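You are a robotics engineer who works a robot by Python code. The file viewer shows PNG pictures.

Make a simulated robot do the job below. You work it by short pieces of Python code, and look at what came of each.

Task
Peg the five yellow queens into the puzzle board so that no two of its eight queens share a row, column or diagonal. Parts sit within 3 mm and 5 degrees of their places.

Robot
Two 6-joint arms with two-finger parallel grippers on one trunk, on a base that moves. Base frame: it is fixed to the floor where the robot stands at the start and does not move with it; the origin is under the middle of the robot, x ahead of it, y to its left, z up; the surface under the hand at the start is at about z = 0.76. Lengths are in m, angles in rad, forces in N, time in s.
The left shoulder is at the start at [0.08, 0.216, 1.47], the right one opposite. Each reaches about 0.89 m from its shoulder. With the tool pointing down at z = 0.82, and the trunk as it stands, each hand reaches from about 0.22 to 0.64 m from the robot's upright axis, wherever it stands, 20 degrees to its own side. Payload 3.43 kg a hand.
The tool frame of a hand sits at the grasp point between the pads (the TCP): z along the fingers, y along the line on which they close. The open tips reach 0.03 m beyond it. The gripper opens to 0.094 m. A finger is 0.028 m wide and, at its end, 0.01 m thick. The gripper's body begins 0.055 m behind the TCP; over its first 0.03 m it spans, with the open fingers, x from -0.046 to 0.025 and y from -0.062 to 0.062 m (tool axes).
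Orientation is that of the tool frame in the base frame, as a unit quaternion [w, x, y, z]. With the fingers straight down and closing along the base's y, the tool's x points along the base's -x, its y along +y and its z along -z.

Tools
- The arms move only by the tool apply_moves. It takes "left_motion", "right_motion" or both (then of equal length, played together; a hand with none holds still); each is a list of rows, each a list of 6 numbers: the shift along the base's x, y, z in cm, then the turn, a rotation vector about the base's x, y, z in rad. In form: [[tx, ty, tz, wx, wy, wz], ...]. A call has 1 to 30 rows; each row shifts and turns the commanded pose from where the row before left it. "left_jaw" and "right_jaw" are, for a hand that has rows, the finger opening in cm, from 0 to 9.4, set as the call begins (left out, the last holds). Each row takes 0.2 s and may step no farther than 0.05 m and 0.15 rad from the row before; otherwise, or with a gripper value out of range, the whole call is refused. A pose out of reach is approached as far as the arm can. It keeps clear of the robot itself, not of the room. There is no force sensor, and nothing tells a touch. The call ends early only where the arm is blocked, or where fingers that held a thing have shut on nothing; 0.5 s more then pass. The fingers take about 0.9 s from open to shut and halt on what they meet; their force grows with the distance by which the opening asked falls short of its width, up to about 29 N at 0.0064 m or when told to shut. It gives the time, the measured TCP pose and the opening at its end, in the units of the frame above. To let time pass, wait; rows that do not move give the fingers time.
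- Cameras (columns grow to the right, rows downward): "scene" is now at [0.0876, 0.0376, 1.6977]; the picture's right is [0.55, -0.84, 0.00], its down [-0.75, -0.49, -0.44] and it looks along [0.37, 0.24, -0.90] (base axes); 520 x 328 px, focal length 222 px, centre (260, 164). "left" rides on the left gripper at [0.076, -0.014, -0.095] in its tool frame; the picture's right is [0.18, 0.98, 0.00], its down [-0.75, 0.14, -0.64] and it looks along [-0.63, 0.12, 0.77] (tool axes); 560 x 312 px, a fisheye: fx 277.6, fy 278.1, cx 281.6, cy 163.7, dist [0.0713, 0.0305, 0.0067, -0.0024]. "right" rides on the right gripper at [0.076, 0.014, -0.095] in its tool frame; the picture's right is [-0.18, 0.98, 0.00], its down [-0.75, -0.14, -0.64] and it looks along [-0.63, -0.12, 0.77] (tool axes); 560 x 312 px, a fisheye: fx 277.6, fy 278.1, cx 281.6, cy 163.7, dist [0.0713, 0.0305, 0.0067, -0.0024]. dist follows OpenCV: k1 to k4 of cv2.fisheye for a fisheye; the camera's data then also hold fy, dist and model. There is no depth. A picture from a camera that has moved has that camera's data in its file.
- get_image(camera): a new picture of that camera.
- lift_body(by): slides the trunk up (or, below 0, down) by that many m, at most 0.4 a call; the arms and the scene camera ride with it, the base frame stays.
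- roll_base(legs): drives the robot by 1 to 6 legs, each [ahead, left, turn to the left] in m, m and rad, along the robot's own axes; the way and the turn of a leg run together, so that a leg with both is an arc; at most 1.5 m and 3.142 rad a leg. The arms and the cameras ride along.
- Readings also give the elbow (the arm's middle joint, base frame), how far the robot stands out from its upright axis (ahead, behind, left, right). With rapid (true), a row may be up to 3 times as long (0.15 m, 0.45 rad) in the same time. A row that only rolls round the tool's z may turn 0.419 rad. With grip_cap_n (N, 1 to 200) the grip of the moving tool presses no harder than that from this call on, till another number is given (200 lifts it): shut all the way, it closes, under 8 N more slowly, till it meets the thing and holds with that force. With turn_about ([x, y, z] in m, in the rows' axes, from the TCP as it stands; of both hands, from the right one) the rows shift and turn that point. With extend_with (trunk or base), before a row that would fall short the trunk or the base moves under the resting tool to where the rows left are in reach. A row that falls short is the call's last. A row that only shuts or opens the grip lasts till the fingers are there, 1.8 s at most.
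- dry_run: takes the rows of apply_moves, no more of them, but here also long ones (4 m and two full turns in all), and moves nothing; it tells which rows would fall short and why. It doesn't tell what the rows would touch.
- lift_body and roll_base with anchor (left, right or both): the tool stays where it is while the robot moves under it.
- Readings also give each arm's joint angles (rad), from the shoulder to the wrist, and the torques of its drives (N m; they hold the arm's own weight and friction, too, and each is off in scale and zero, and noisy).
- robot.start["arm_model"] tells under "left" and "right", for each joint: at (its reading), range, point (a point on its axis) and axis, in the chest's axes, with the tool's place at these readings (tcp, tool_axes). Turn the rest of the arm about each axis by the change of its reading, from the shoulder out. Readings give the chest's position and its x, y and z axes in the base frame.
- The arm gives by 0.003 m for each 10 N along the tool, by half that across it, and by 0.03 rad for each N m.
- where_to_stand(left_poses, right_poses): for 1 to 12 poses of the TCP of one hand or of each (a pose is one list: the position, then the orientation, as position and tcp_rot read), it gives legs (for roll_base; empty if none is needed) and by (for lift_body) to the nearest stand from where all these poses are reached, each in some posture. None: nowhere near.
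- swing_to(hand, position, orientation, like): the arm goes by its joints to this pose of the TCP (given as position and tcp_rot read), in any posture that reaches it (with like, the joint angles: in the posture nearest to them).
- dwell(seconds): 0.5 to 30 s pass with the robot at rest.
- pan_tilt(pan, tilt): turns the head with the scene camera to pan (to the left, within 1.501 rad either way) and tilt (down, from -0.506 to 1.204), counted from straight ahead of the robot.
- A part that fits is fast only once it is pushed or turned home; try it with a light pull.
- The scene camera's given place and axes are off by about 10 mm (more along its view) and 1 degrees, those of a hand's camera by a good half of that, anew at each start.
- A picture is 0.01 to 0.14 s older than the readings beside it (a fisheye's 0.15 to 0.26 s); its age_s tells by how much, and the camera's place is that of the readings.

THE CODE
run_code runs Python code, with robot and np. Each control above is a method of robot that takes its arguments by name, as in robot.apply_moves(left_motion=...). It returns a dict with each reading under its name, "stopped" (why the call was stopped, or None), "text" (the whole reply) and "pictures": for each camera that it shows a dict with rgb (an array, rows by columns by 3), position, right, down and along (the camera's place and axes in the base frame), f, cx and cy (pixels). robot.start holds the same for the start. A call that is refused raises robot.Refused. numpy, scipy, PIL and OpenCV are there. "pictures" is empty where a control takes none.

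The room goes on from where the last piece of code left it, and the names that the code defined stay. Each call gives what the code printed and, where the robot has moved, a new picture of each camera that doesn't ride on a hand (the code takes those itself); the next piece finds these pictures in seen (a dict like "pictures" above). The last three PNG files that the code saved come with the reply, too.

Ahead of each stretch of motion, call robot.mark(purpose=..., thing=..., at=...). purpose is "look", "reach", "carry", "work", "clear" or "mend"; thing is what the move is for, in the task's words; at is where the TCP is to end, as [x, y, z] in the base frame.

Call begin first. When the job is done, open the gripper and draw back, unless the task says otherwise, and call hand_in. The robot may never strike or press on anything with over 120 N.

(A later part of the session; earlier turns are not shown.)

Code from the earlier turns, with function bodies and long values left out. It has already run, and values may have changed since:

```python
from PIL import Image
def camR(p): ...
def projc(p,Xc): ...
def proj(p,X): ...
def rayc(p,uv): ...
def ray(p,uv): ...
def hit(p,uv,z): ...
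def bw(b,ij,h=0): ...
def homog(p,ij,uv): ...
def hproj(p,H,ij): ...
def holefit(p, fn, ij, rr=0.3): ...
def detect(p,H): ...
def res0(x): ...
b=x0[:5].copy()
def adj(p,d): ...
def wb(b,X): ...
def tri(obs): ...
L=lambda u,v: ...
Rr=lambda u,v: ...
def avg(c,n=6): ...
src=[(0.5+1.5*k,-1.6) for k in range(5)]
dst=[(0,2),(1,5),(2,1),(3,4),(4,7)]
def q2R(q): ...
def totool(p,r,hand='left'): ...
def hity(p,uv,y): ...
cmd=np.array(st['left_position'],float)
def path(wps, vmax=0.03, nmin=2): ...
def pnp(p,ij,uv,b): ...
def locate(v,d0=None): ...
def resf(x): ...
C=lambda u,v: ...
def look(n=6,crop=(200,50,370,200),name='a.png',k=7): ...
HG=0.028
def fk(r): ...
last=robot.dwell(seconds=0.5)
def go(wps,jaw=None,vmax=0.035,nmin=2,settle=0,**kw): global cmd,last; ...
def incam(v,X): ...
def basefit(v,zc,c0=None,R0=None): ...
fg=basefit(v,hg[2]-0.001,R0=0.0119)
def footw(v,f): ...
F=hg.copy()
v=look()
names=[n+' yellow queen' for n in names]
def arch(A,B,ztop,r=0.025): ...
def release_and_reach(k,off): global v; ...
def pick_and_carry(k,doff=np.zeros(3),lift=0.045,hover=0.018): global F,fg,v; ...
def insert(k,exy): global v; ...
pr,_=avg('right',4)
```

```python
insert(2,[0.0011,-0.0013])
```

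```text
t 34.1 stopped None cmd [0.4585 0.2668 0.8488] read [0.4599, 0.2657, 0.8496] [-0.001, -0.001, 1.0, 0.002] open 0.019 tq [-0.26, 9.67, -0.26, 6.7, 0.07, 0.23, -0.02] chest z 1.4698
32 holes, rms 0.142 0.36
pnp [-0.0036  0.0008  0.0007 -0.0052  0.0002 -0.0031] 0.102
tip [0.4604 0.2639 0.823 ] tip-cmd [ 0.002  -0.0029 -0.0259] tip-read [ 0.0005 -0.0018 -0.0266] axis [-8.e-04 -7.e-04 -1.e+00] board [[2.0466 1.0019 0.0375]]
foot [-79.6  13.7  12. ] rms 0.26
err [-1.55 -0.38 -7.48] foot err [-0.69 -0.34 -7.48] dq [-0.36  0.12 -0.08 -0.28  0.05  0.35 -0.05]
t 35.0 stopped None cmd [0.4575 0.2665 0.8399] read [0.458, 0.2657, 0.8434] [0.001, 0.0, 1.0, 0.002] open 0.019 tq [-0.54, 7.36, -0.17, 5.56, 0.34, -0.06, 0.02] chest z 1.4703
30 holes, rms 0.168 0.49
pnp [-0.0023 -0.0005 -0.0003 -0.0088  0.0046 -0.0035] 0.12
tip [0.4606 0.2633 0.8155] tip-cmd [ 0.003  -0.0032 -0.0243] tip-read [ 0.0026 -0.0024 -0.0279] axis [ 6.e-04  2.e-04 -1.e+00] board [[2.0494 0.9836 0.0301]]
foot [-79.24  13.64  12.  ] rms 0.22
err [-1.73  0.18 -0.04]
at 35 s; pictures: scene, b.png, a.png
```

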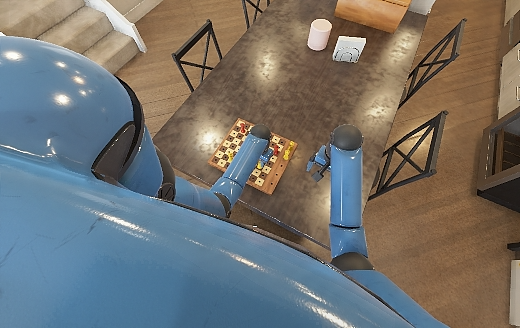

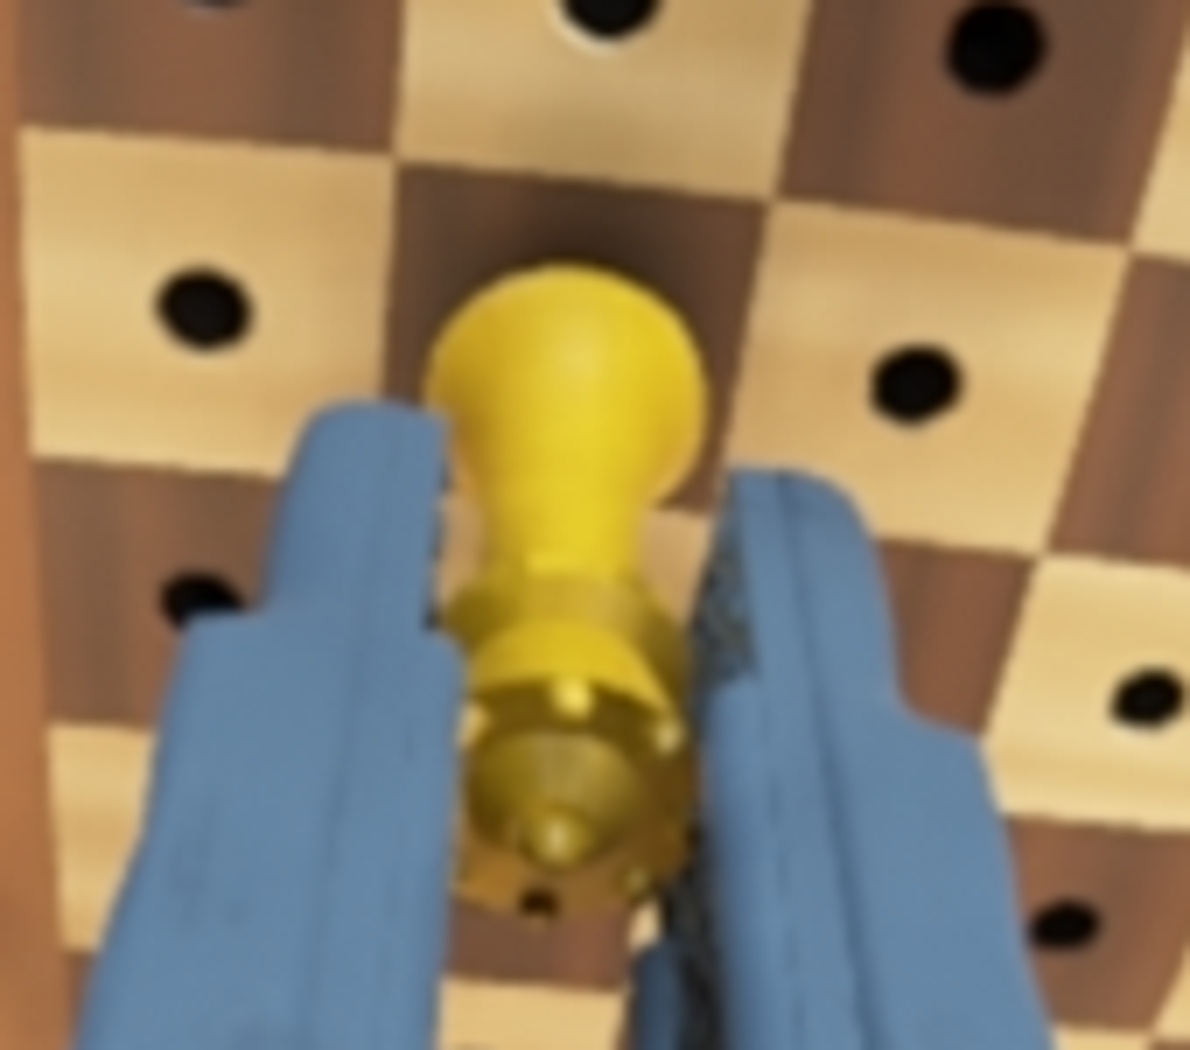

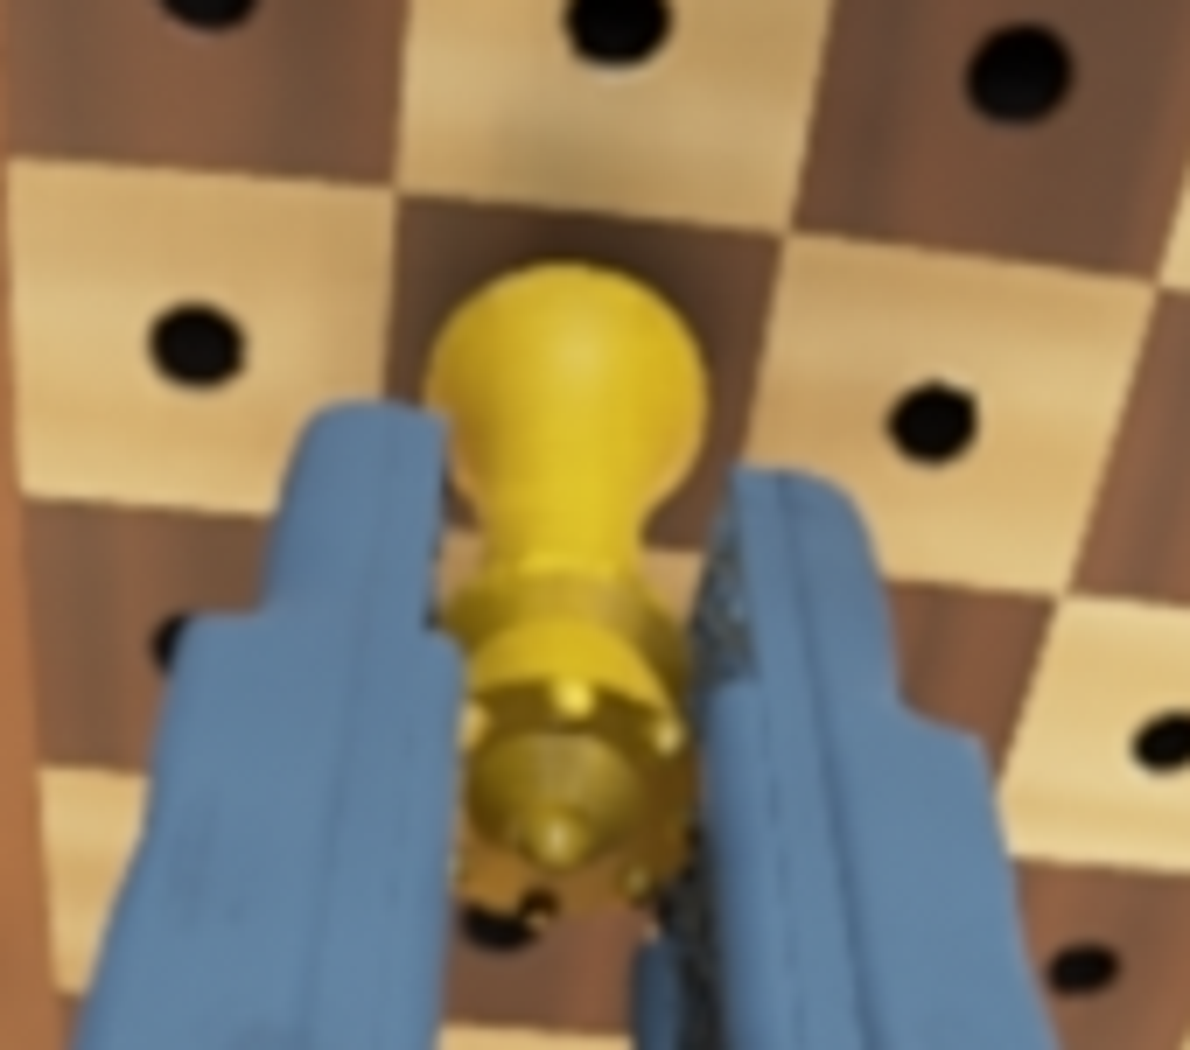

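```python
def release_and_reach(k,off,jaw=3.4):
    global v
    robot.mark(purpose='clear',thing=names[k-1],at=cmd.tolist())
    go([cmd.copy()],jaw=jaw)
    t=bw(b,src[k],HG)[0]-off
    robot.mark(purpose='reach',thing=names[k],at=t.tolist())
    go(arch(cmd,t,t[2]+0.066),vmax=0.03,settle=2)
    v=look(); print('err',((bw(b,src[k],HG)[0]-v['tip'])*1000).round(2))
    Image.fromarray(v['p']['rgb']).resize((1120,624),Image.BICUBIC).save('b.png')
release_and_reach(3,np.array([0.0012,-0.0028,-0.028]))
```

```text
t 36.0 stopped None cmd [0.4575 0.2665 0.8399] read [0.4578, 0.2639, 0.8418] [-0.001, 0.0, 1.0, 0.001] open 0.0341 tq [0.31, 9.54, -0.22, 6.88, 0.02, -0.11, -0.03] chest z 1.4691
t 38.9 stopped None cmd [0.5613 0.1881 0.8415] read [0.5619, 0.1867, 0.8425] [-0.001, 0.0, 1.0, 0.001] open 0.0341 tq [0.21, 15.35, -0.04, 6.43, 0.03, -0.07, -0.02] chest z 1.4691
22 holes, rms 0.132 0.28
pnp [-0.0029  0.001   0.0005 -0.008   0.0004 -0.0032] 0.099
tip [0.5636 0.185  0.8146] tip-cmd [ 0.0023 -0.0031 -0.0269] tip-read [ 0.0017 -0.0017 -0.0279] axis [-4.0e-04 -1.7e-03 -1.0e+00] board [[ 5.0326 -1.6116  0.0291]]
err [-1.09  0.31 -1.11]
at 39 s; pictures: scene, a.png, b.png
```

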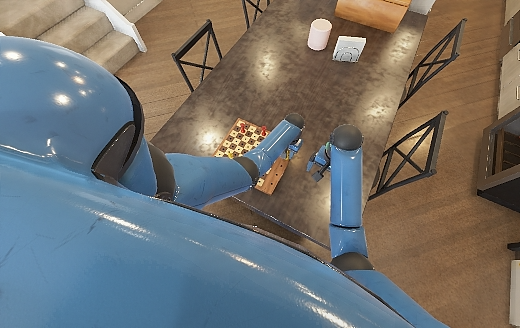

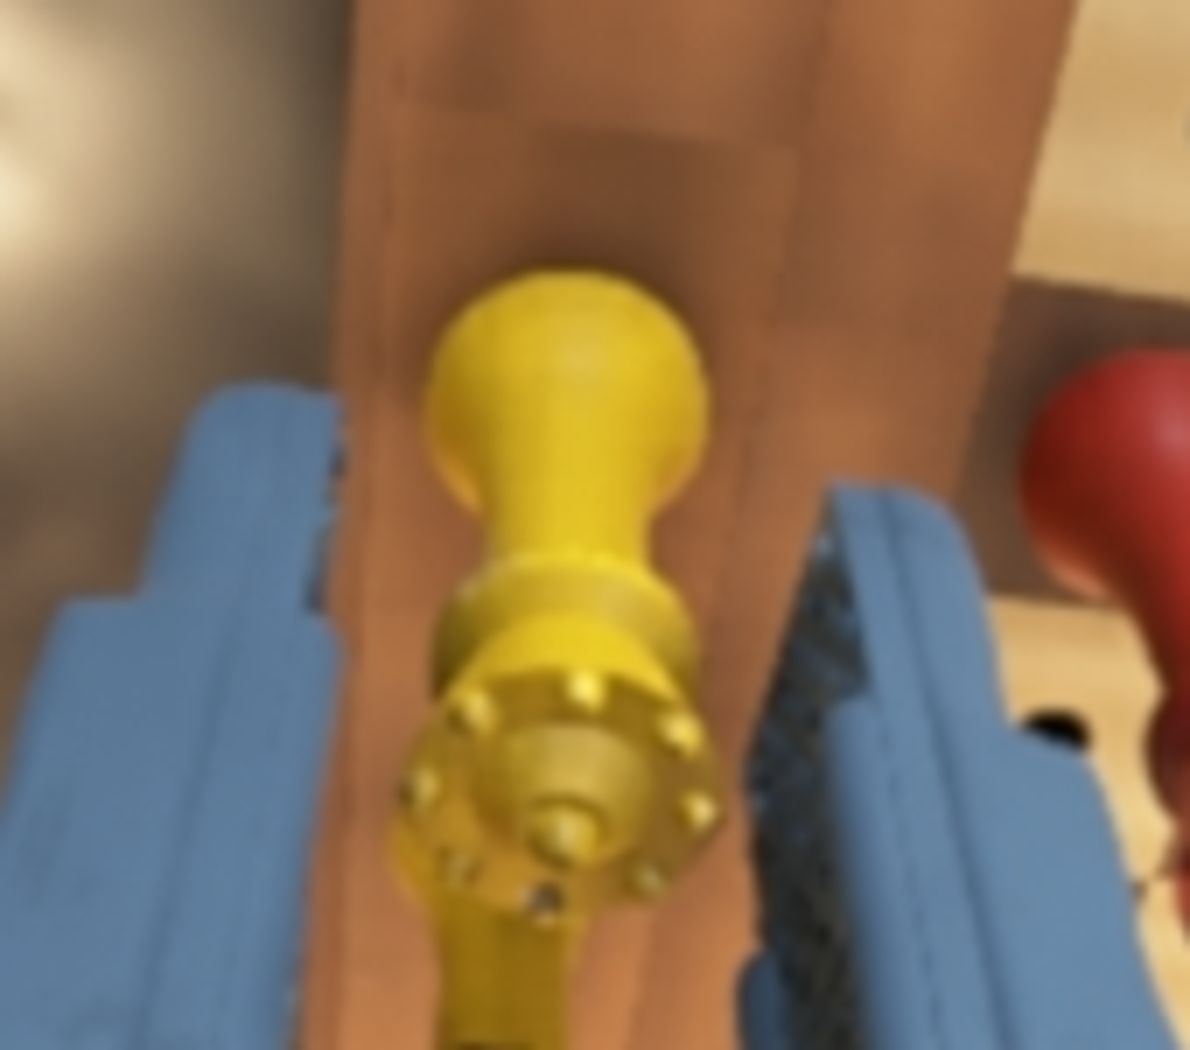

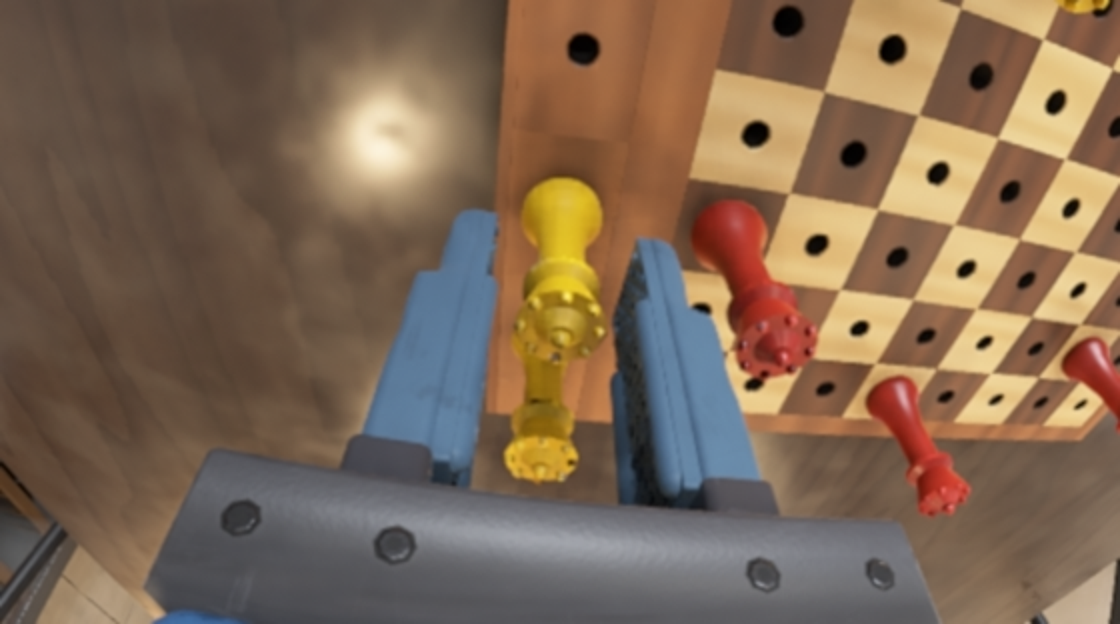

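```python
def pick_and_carry(k,off,lift=0.045,hover=0.018,r=0.015):
    global v,F,fg
    e=bw(b,src[k],HG)[0]-v['tip']+[0,-0.0003,0]; e[2]=0
    assert np.linalg.norm(e)<0.004
    robot.mark(purpose='reach',thing=names[k],at=(cmd+e).tolist())
    rr=go([cmd+e],jaw=0,nmin=1,settle=4)
    assert 0.016<rr['left_opening']<0.022
    v=look(name='b.png'); F=incam(v,bw(b,src[k])[0]); print('hole',(F*1000).round(2)); fg=basefit(v,F[2]-0.001,R0=0.0119)
    t=v['tip']+bw(b,dst[k],hover)[0]-bw(b,src[k])[0]-off
    robot.mark(purpose='carry',thing=names[k],at=(t-[0,0,hover]).tolist())
    go(arch(cmd,t,cmd[2]+lift,r=r),vmax=0.027,settle=2)
    v=look(); basefit(v,F[2]-0.001,R0=0.0119); print('err',((bw(b,dst[k])[0]-footw(v,F))*1000).round(2))
pick_and_carry(3,np.array([0.0018,-0.004,-0.0275]),lift=0.097,r=0.025)
```

```text
t 40.0 stopped None cmd [0.5602 0.1881 0.8415] read [0.5613, 0.1874, 0.8417] [-0.001, 0.0, 1.0, 0.001] open 0.0193 tq [0.2, 14.43, -0.08, 6.21, 0.0, -0.08, -0.03] chest z 1.4691
22 holes, rms 0.121 0.23
pnp [-0.0032  0.001  -0.0015 -0.0047  0.0016 -0.0032] 0.087
tip [0.5625 0.1855 0.8146] tip-cmd [ 0.0023 -0.0026 -0.0269] tip-read [ 0.0012 -0.0019 -0.0271] axis [ 3.0e-04 -1.5e-03 -1.0e+00] board [[ 5.002  -1.5948  0.0291]]
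hole [-79.94  13.37 151.11]
foot [-80.06  13.37  12.  ] rms 0.15
t 44.3 stopped None cmd [0.4834 0.368  0.8601] read [0.4843, 0.3656, 0.8594] [-0.001, 0.0, 1.0, 0.001] open 0.0193 tq [0.1, 12.1, -0.46, 6.93, 0.01, -0.17, 0.01] chest z 1.4691
28 holes, rms 0.137 0.25
pnp [-0.0015 -0.0006 -0.0011 -0.0026  0.0006 -0.001 ] 0.108
tip [0.4859 0.3629 0.8315] tip-cmd [ 0.0025 -0.0051 -0.0286] tip-read [ 0.0016 -0.0027 -0.0279] axis [-0.0016  0.0012 -1.    ] board [[3.0226 3.9701 0.046 ]]
foot [-80.02  13.32  12.  ] rms 0.31
err [ -0.69   1.02 -16.87]
at 44 s; pictures: scene, b.png, a.png
```

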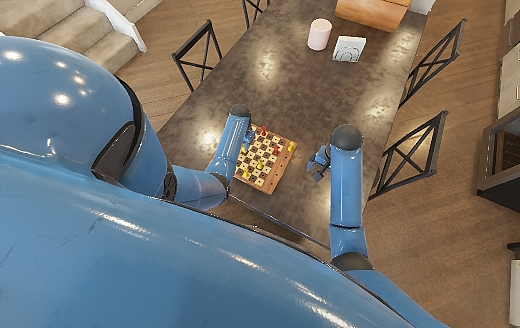

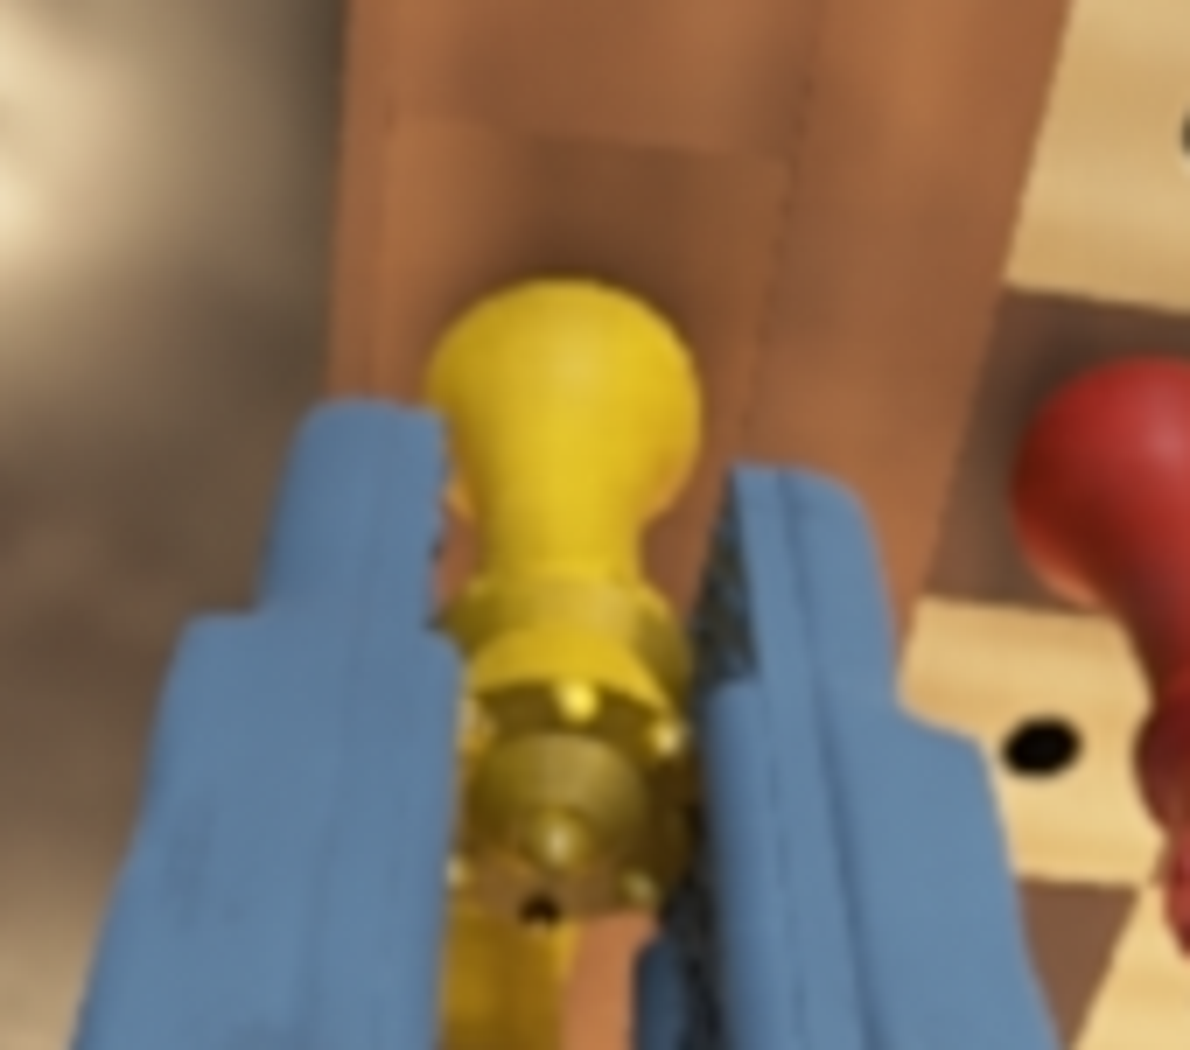

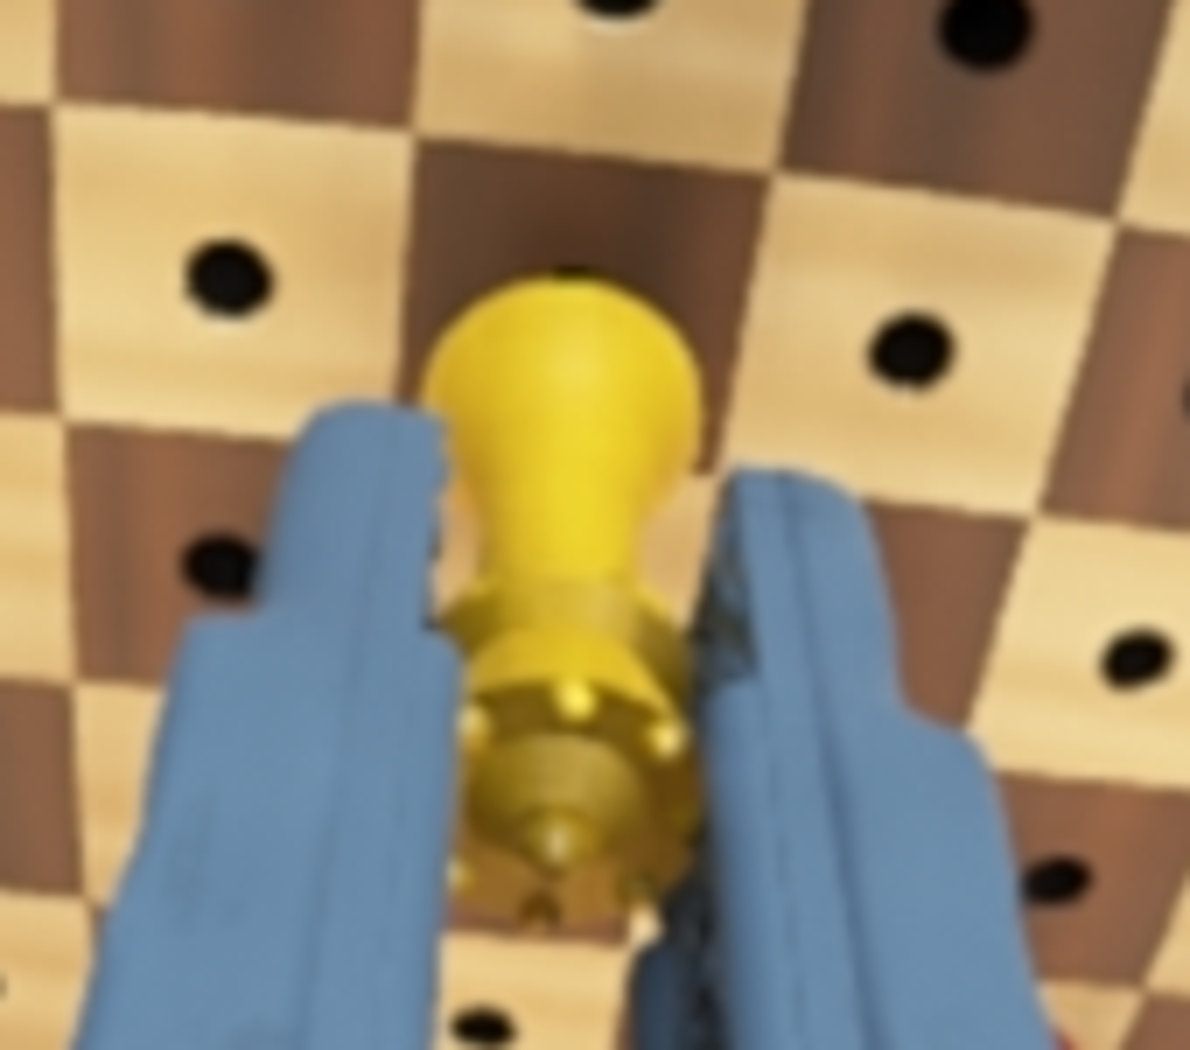

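```python
insert(3,[-0.0004,0.0007])
```

```text
t 45.4 stopped None cmd [0.483  0.3687 0.8492] read [0.4837, 0.3678, 0.8481] [-0.001, 0.0, 1.0, 0.001] open 0.0193 tq [0.5, 11.9, -0.04, 6.25, 0.0, 0.07, -0.07] chest z 1.4691
28 holes, rms 0.106 0.24
pnp [-0.0024 -0.0024 -0.001  -0.0044  0.0015 -0.0025] 0.101
tip [0.4851 0.3644 0.8211] tip-cmd [ 0.0022 -0.0043 -0.0281] tip-read [ 0.0014 -0.0034 -0.027 ] axis [-2.3e-03 -2.0e-04 -1.0e+00] board [[3.0021 4.016  0.0356]]
foot [-80.16  13.3   12.  ] rms 0.25
err [ 0.1  -0.39 -6.52] foot err [ 0.28 -0.32 -6.52] dq [ 0.4  -0.2   0.42 -0.68 -0.01  0.24 -0.08]
t 46.3 stopped None cmd [0.483  0.3685 0.8412] read [0.4829, 0.3673, 0.8429] [-0.001, 0.0, 1.0, 0.002] open 0.0193 tq [0.19, 10.35, -0.17, 5.5, -0.01, -0.1, 0.01] chest z 1.4692
27 holes, rms 0.134 0.31
pnp [-0.0028 -0.0012 -0.0004 -0.005   0.0019  0.0004] 0.119
tip [0.4846 0.3639 0.8146] tip-cmd [ 0.0016 -0.0046 -0.0266] tip-read [ 0.0017 -0.0034 -0.0283] axis [-3.e-03  9.e-04 -1.e+00] board [[2.9844 4.0019 0.0292]]
foot [-80.84  13.39  12.  ] rms 0.15
err [ 0.66  0.07 -0.05]
at 46 s; pictures: scene, b.png, a.png
```

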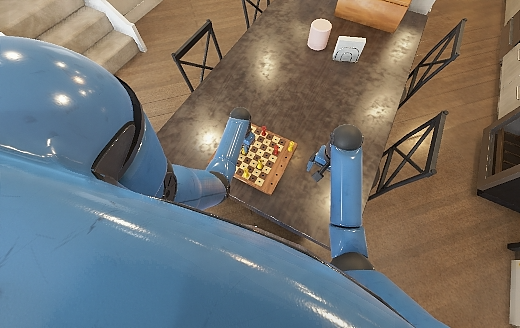

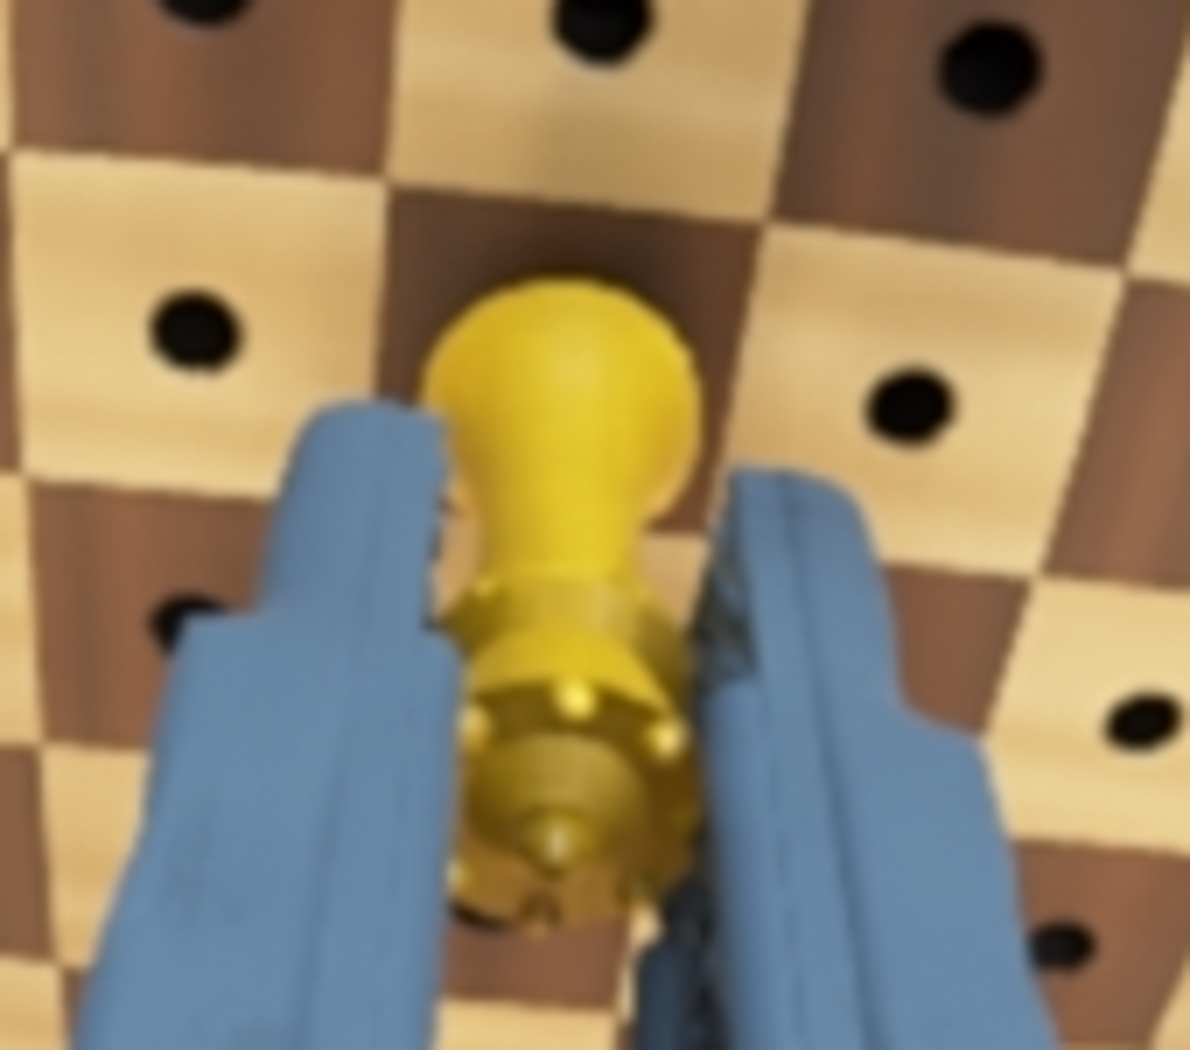

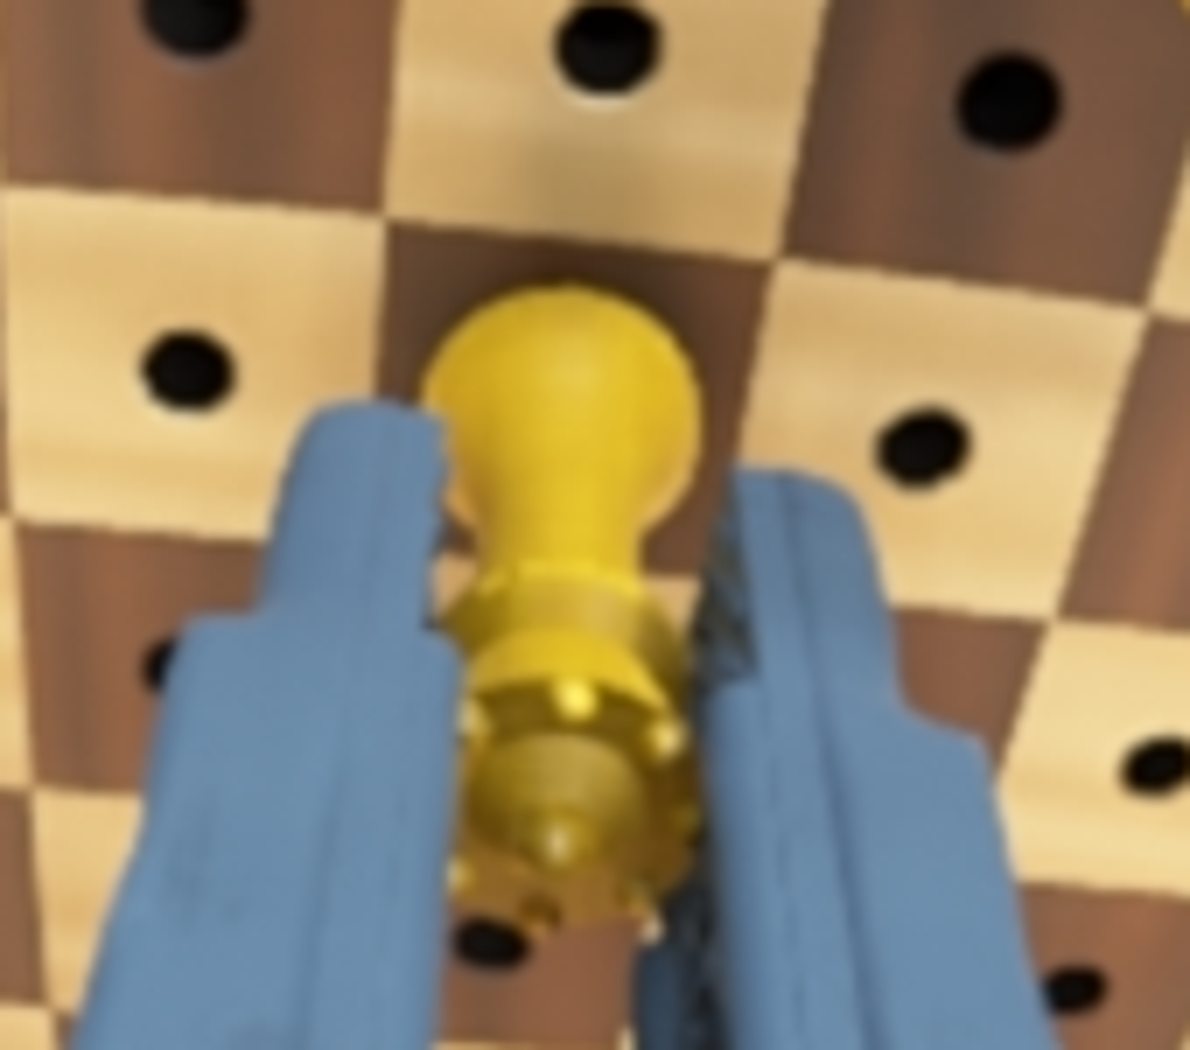

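```python
release_and_reach(4,np.array([0.0020,-0.0026,-0.0273]))
```

```text
t 47.2 stopped None cmd [0.483  0.3685 0.8412] read [0.483, 0.3664, 0.8422] [-0.001, 0.0, 1.0, 0.002] open 0.0341 tq [0.37, 11.87, -0.16, 6.62, 0.05, -0.13, -0.05] chest z 1.4691
t 51.1 stopped None cmd [0.6095 0.1911 0.8408] read [0.6094, 0.1904, 0.8425] [-0.001, 0.0, 1.0, 0.002] open 0.0341 tq [0.36, 17.43, -0.05, 6.21, 0.01, -0.12, -0.04] chest z 1.4691
17 holes, rms 0.149 0.33
pnp [-0.002   0.0009 -0.0013 -0.005   0.0012 -0.0026] 0.125
tip [0.6089 0.1877 0.8136] tip-cmd [-0.0006 -0.0034 -0.0271] tip-read [-0.0005 -0.0027 -0.0289] axis [-3.e-04 -1.e-04 -1.e+00] board [[ 6.4206 -1.6187  0.0282]]
err [ 2.55  0.78 -0.17]
at 51 s; pictures: scene, a.png, b.png
```

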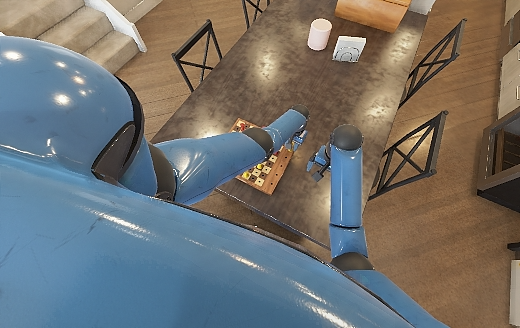

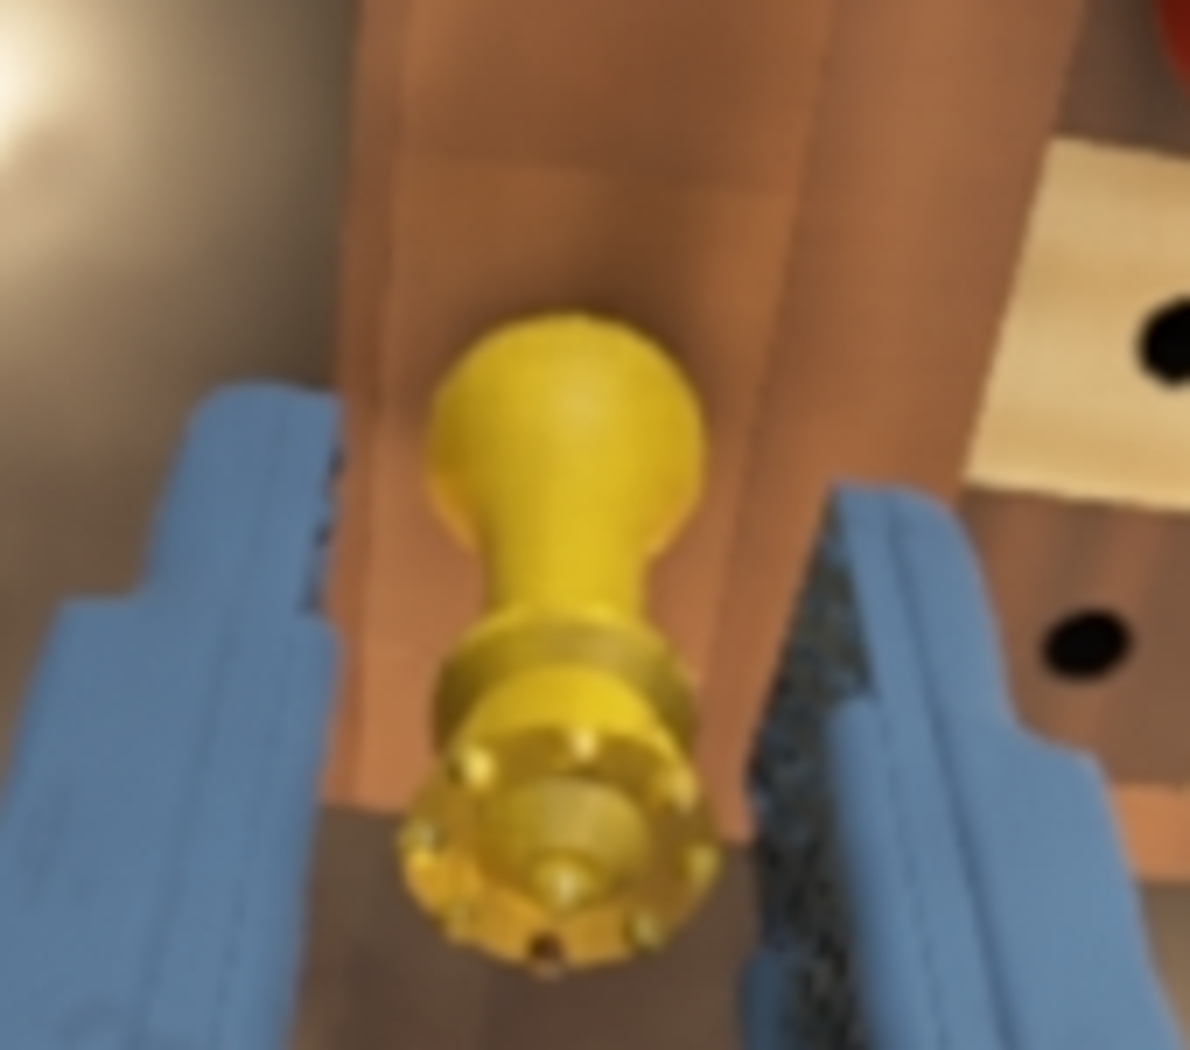

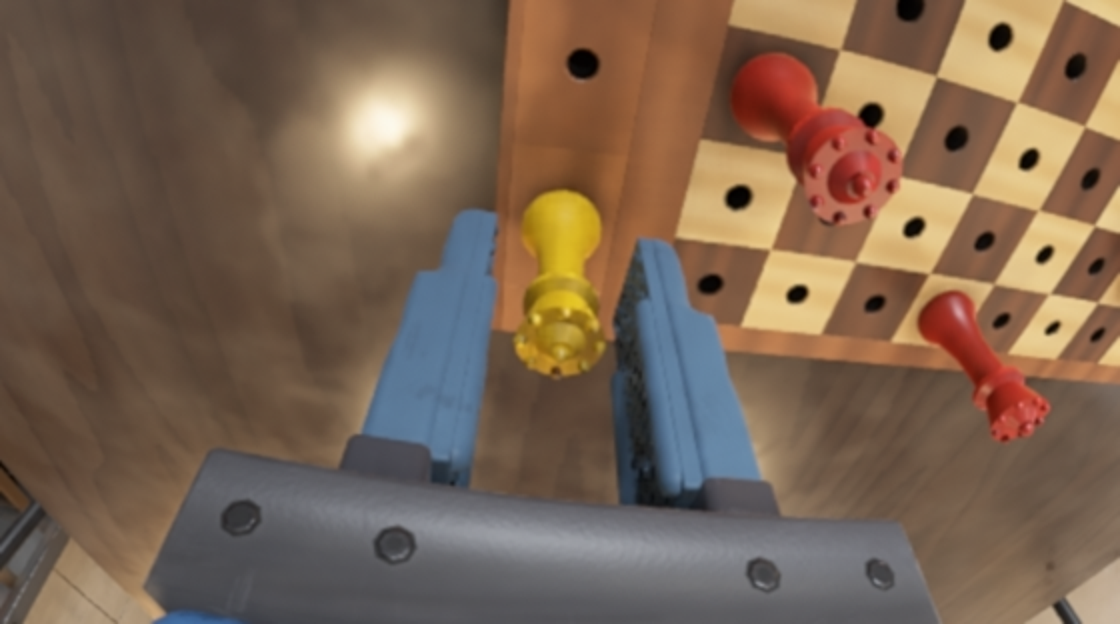

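```python
pick_and_carry(4,np.array([0.0018,-0.005,-0.0282]),lift=0.095,r=0.025)
```

```text
t 52.2 stopped None cmd [0.612  0.1916 0.8408] read [0.6122, 0.1902, 0.8417] [-0.001, 0.0, 1.0, 0.002] open 0.0189 tq [0.07, 17.85, -0.18, 5.81, 0.05, -0.09, -0.03] chest z 1.4691
14 holes, rms 0.133 0.24
pnp [-0.0041 -0.0004 -0.0002 -0.0054  0.0011 -0.0034] 0.105
tip [0.6122 0.1879 0.8132] tip-cmd [ 0.0002 -0.0037 -0.0275] tip-read [ 0.     -0.0023 -0.0285] axis [ 1.e-03 -5.e-04 -1.e+00] board [[ 6.5224 -1.6195  0.0278]]
hole [-79.2   14.1  149.75]
foot [-80.15  14.2   12.  ] rms 0.11
t 57.7 stopped None cmd [0.5103 0.4683 0.8594] read [0.5122, 0.4664, 0.8593] [-0.001, 0.0, 1.0, 0.002] open 0.0189 tq [0.21, 15.08, 0.03, 6.76, 0.01, -0.18, -0.01] chest z 1.4691
26 holes, rms 0.142 0.36
pnp [-0.0031 -0.0026 -0.0008 -0.0036  0.0032 -0.0032] 0.136
tip [0.513  0.4618 0.831 ] tip-cmd [ 0.0028 -0.0065 -0.0284] tip-read [ 0.0008 -0.0046 -0.0283] axis [-0.0026  0.002  -1.    ] board [[4.0484 6.9326 0.0455]]
foot [-80.15  14.24  12.  ] rms 0.25
err [ -0.85   1.44 -17.79]
at 58 s; pictures: scene, b.png, a.png
```

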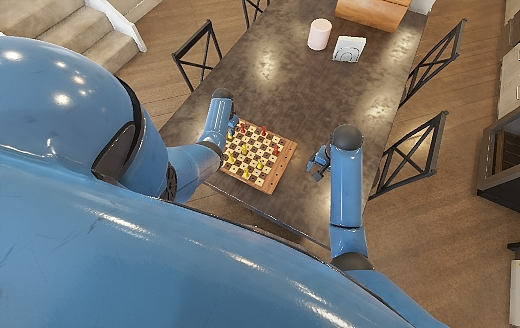

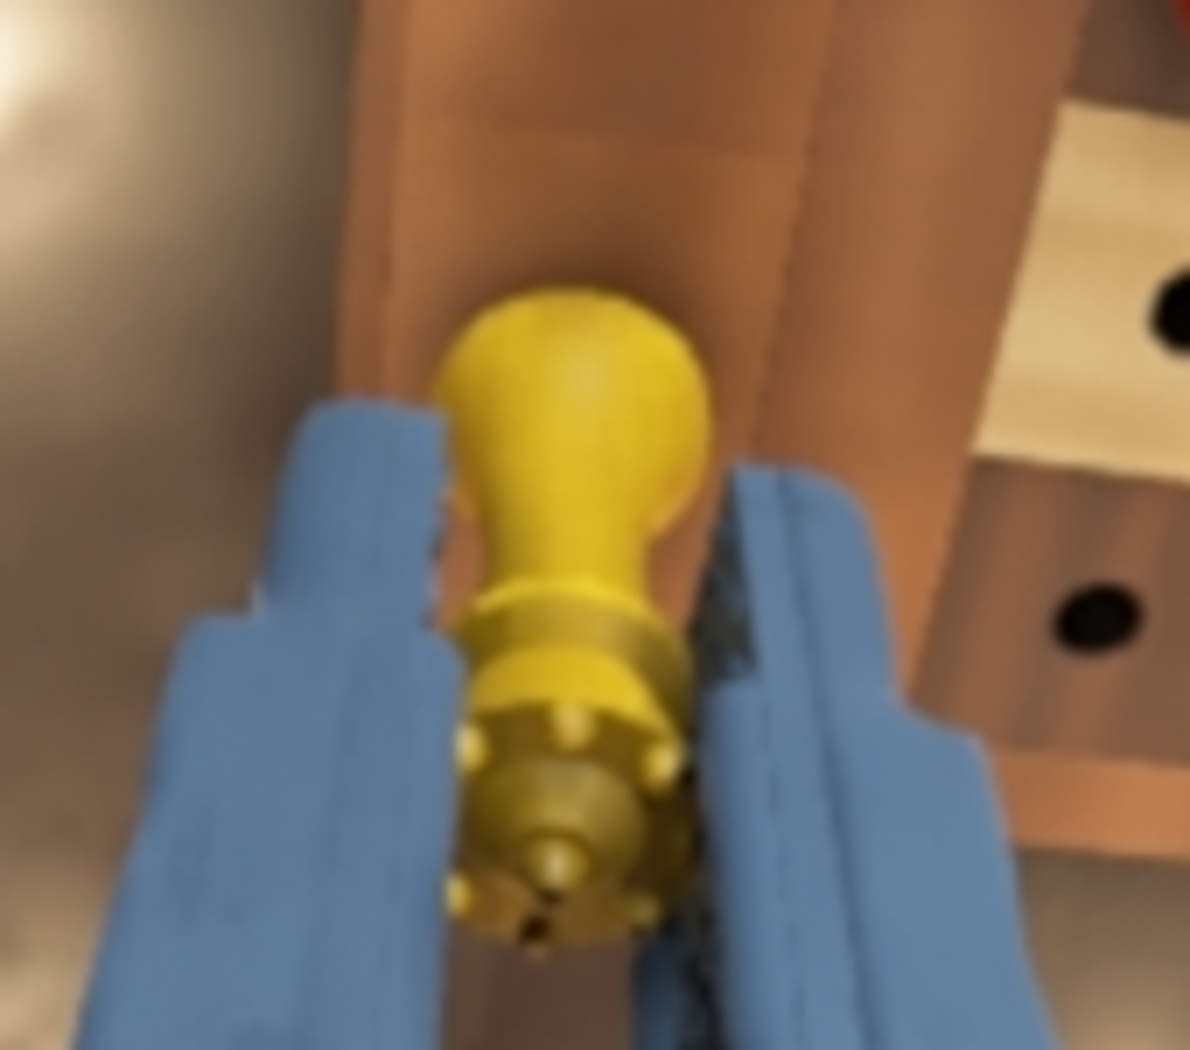

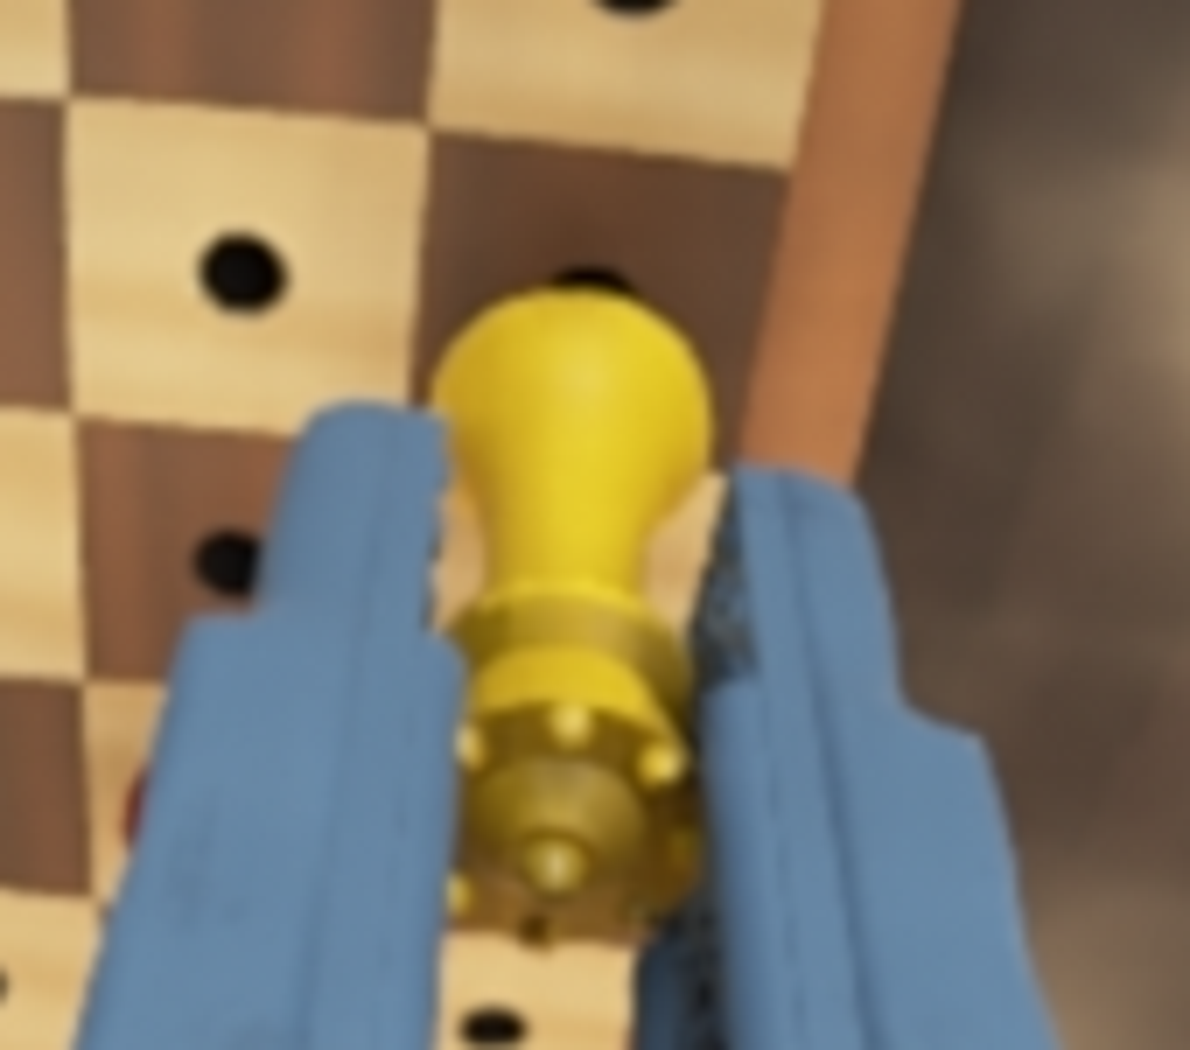

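```python
insert(4,[-0.0008,0.0011])
```

```text
t 58.8 stopped None cmd [0.5095 0.4694 0.8476] read [0.5109, 0.4679, 0.8486] [-0.001, 0.0, 1.0, 0.002] open 0.0189 tq [0.17, 15.75, -0.03, 6.62, -0.02, -0.14, -0.03] chest z 1.4691
26 holes, rms 0.122 0.25
pnp [-0.0029 -0.0016  0.0008 -0.0036  0.001  -0.0024] 0.097
tip [0.5122 0.4633 0.8214] tip-cmd [ 0.0027 -0.0061 -0.0263] tip-read [ 0.0013 -0.0046 -0.0272] axis [-0.0016  0.002  -1.    ] board [[4.0257 6.9793 0.0359]]
foot [-80.2   14.21  12.  ] rms 0.13
err [-0.04 -0.04 -8.16] foot err [-0.64 -0.15 -8.16] dq [-0.04  0.67 -0.06 -0.14 -0.03  0.04 -0.02]
CHECK
at 59 s; pictures: scene, b.png
```

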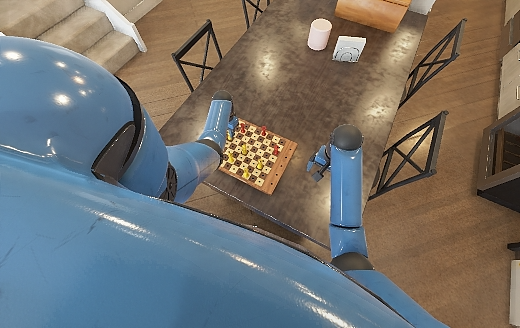

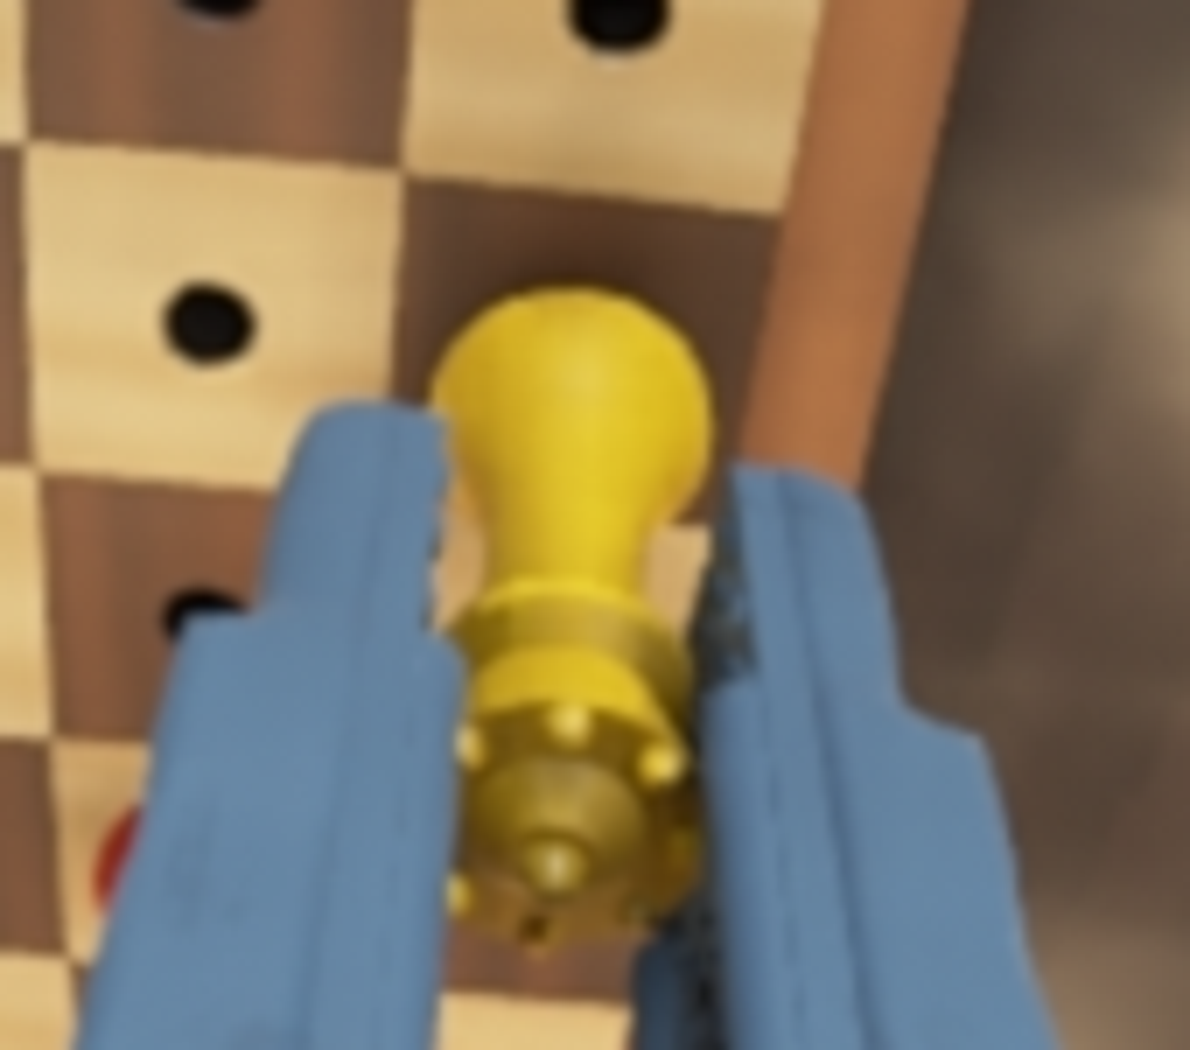

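```python
t=cmd+[-0.0001,0,-0.009]
robot.mark(purpose='work',thing=names[4],at=t.tolist())
go([t],vmax=0.005,settle=1)
v=look(); basefit(v,F[2]-0.001,R0=0.0119); print('err',((bw(b,dst[4])[0]-footw(v,F))*1000).round(2))
```

```text
t 59.7 stopped None cmd [0.5094 0.4694 0.8386] read [0.5102, 0.467, 0.8404] [0.002, 0.001, 1.0, 0.0] open 0.0189 tq [0.89, 13.61, -0.28, 5.32, -0.29, 0.06, -0.03] chest z 1.4706
25 holes, rms 0.126 0.32
pnp [-0.0012 -0.0026  0.0005 -0.0026  0.0049 -0.0006] 0.123
tip [0.5117 0.463  0.813 ] tip-cmd [ 0.0024 -0.0064 -0.0256] tip-read [ 0.0015 -0.004  -0.0274] axis [-0.003   0.0017 -1.    ] board [[4.0115 6.9721 0.0275]]
foot [-80.2   14.13  12.  ] rms 0.1
err [0.45 0.24 0.23]
at 60 s; pictures: scene, a.png
```

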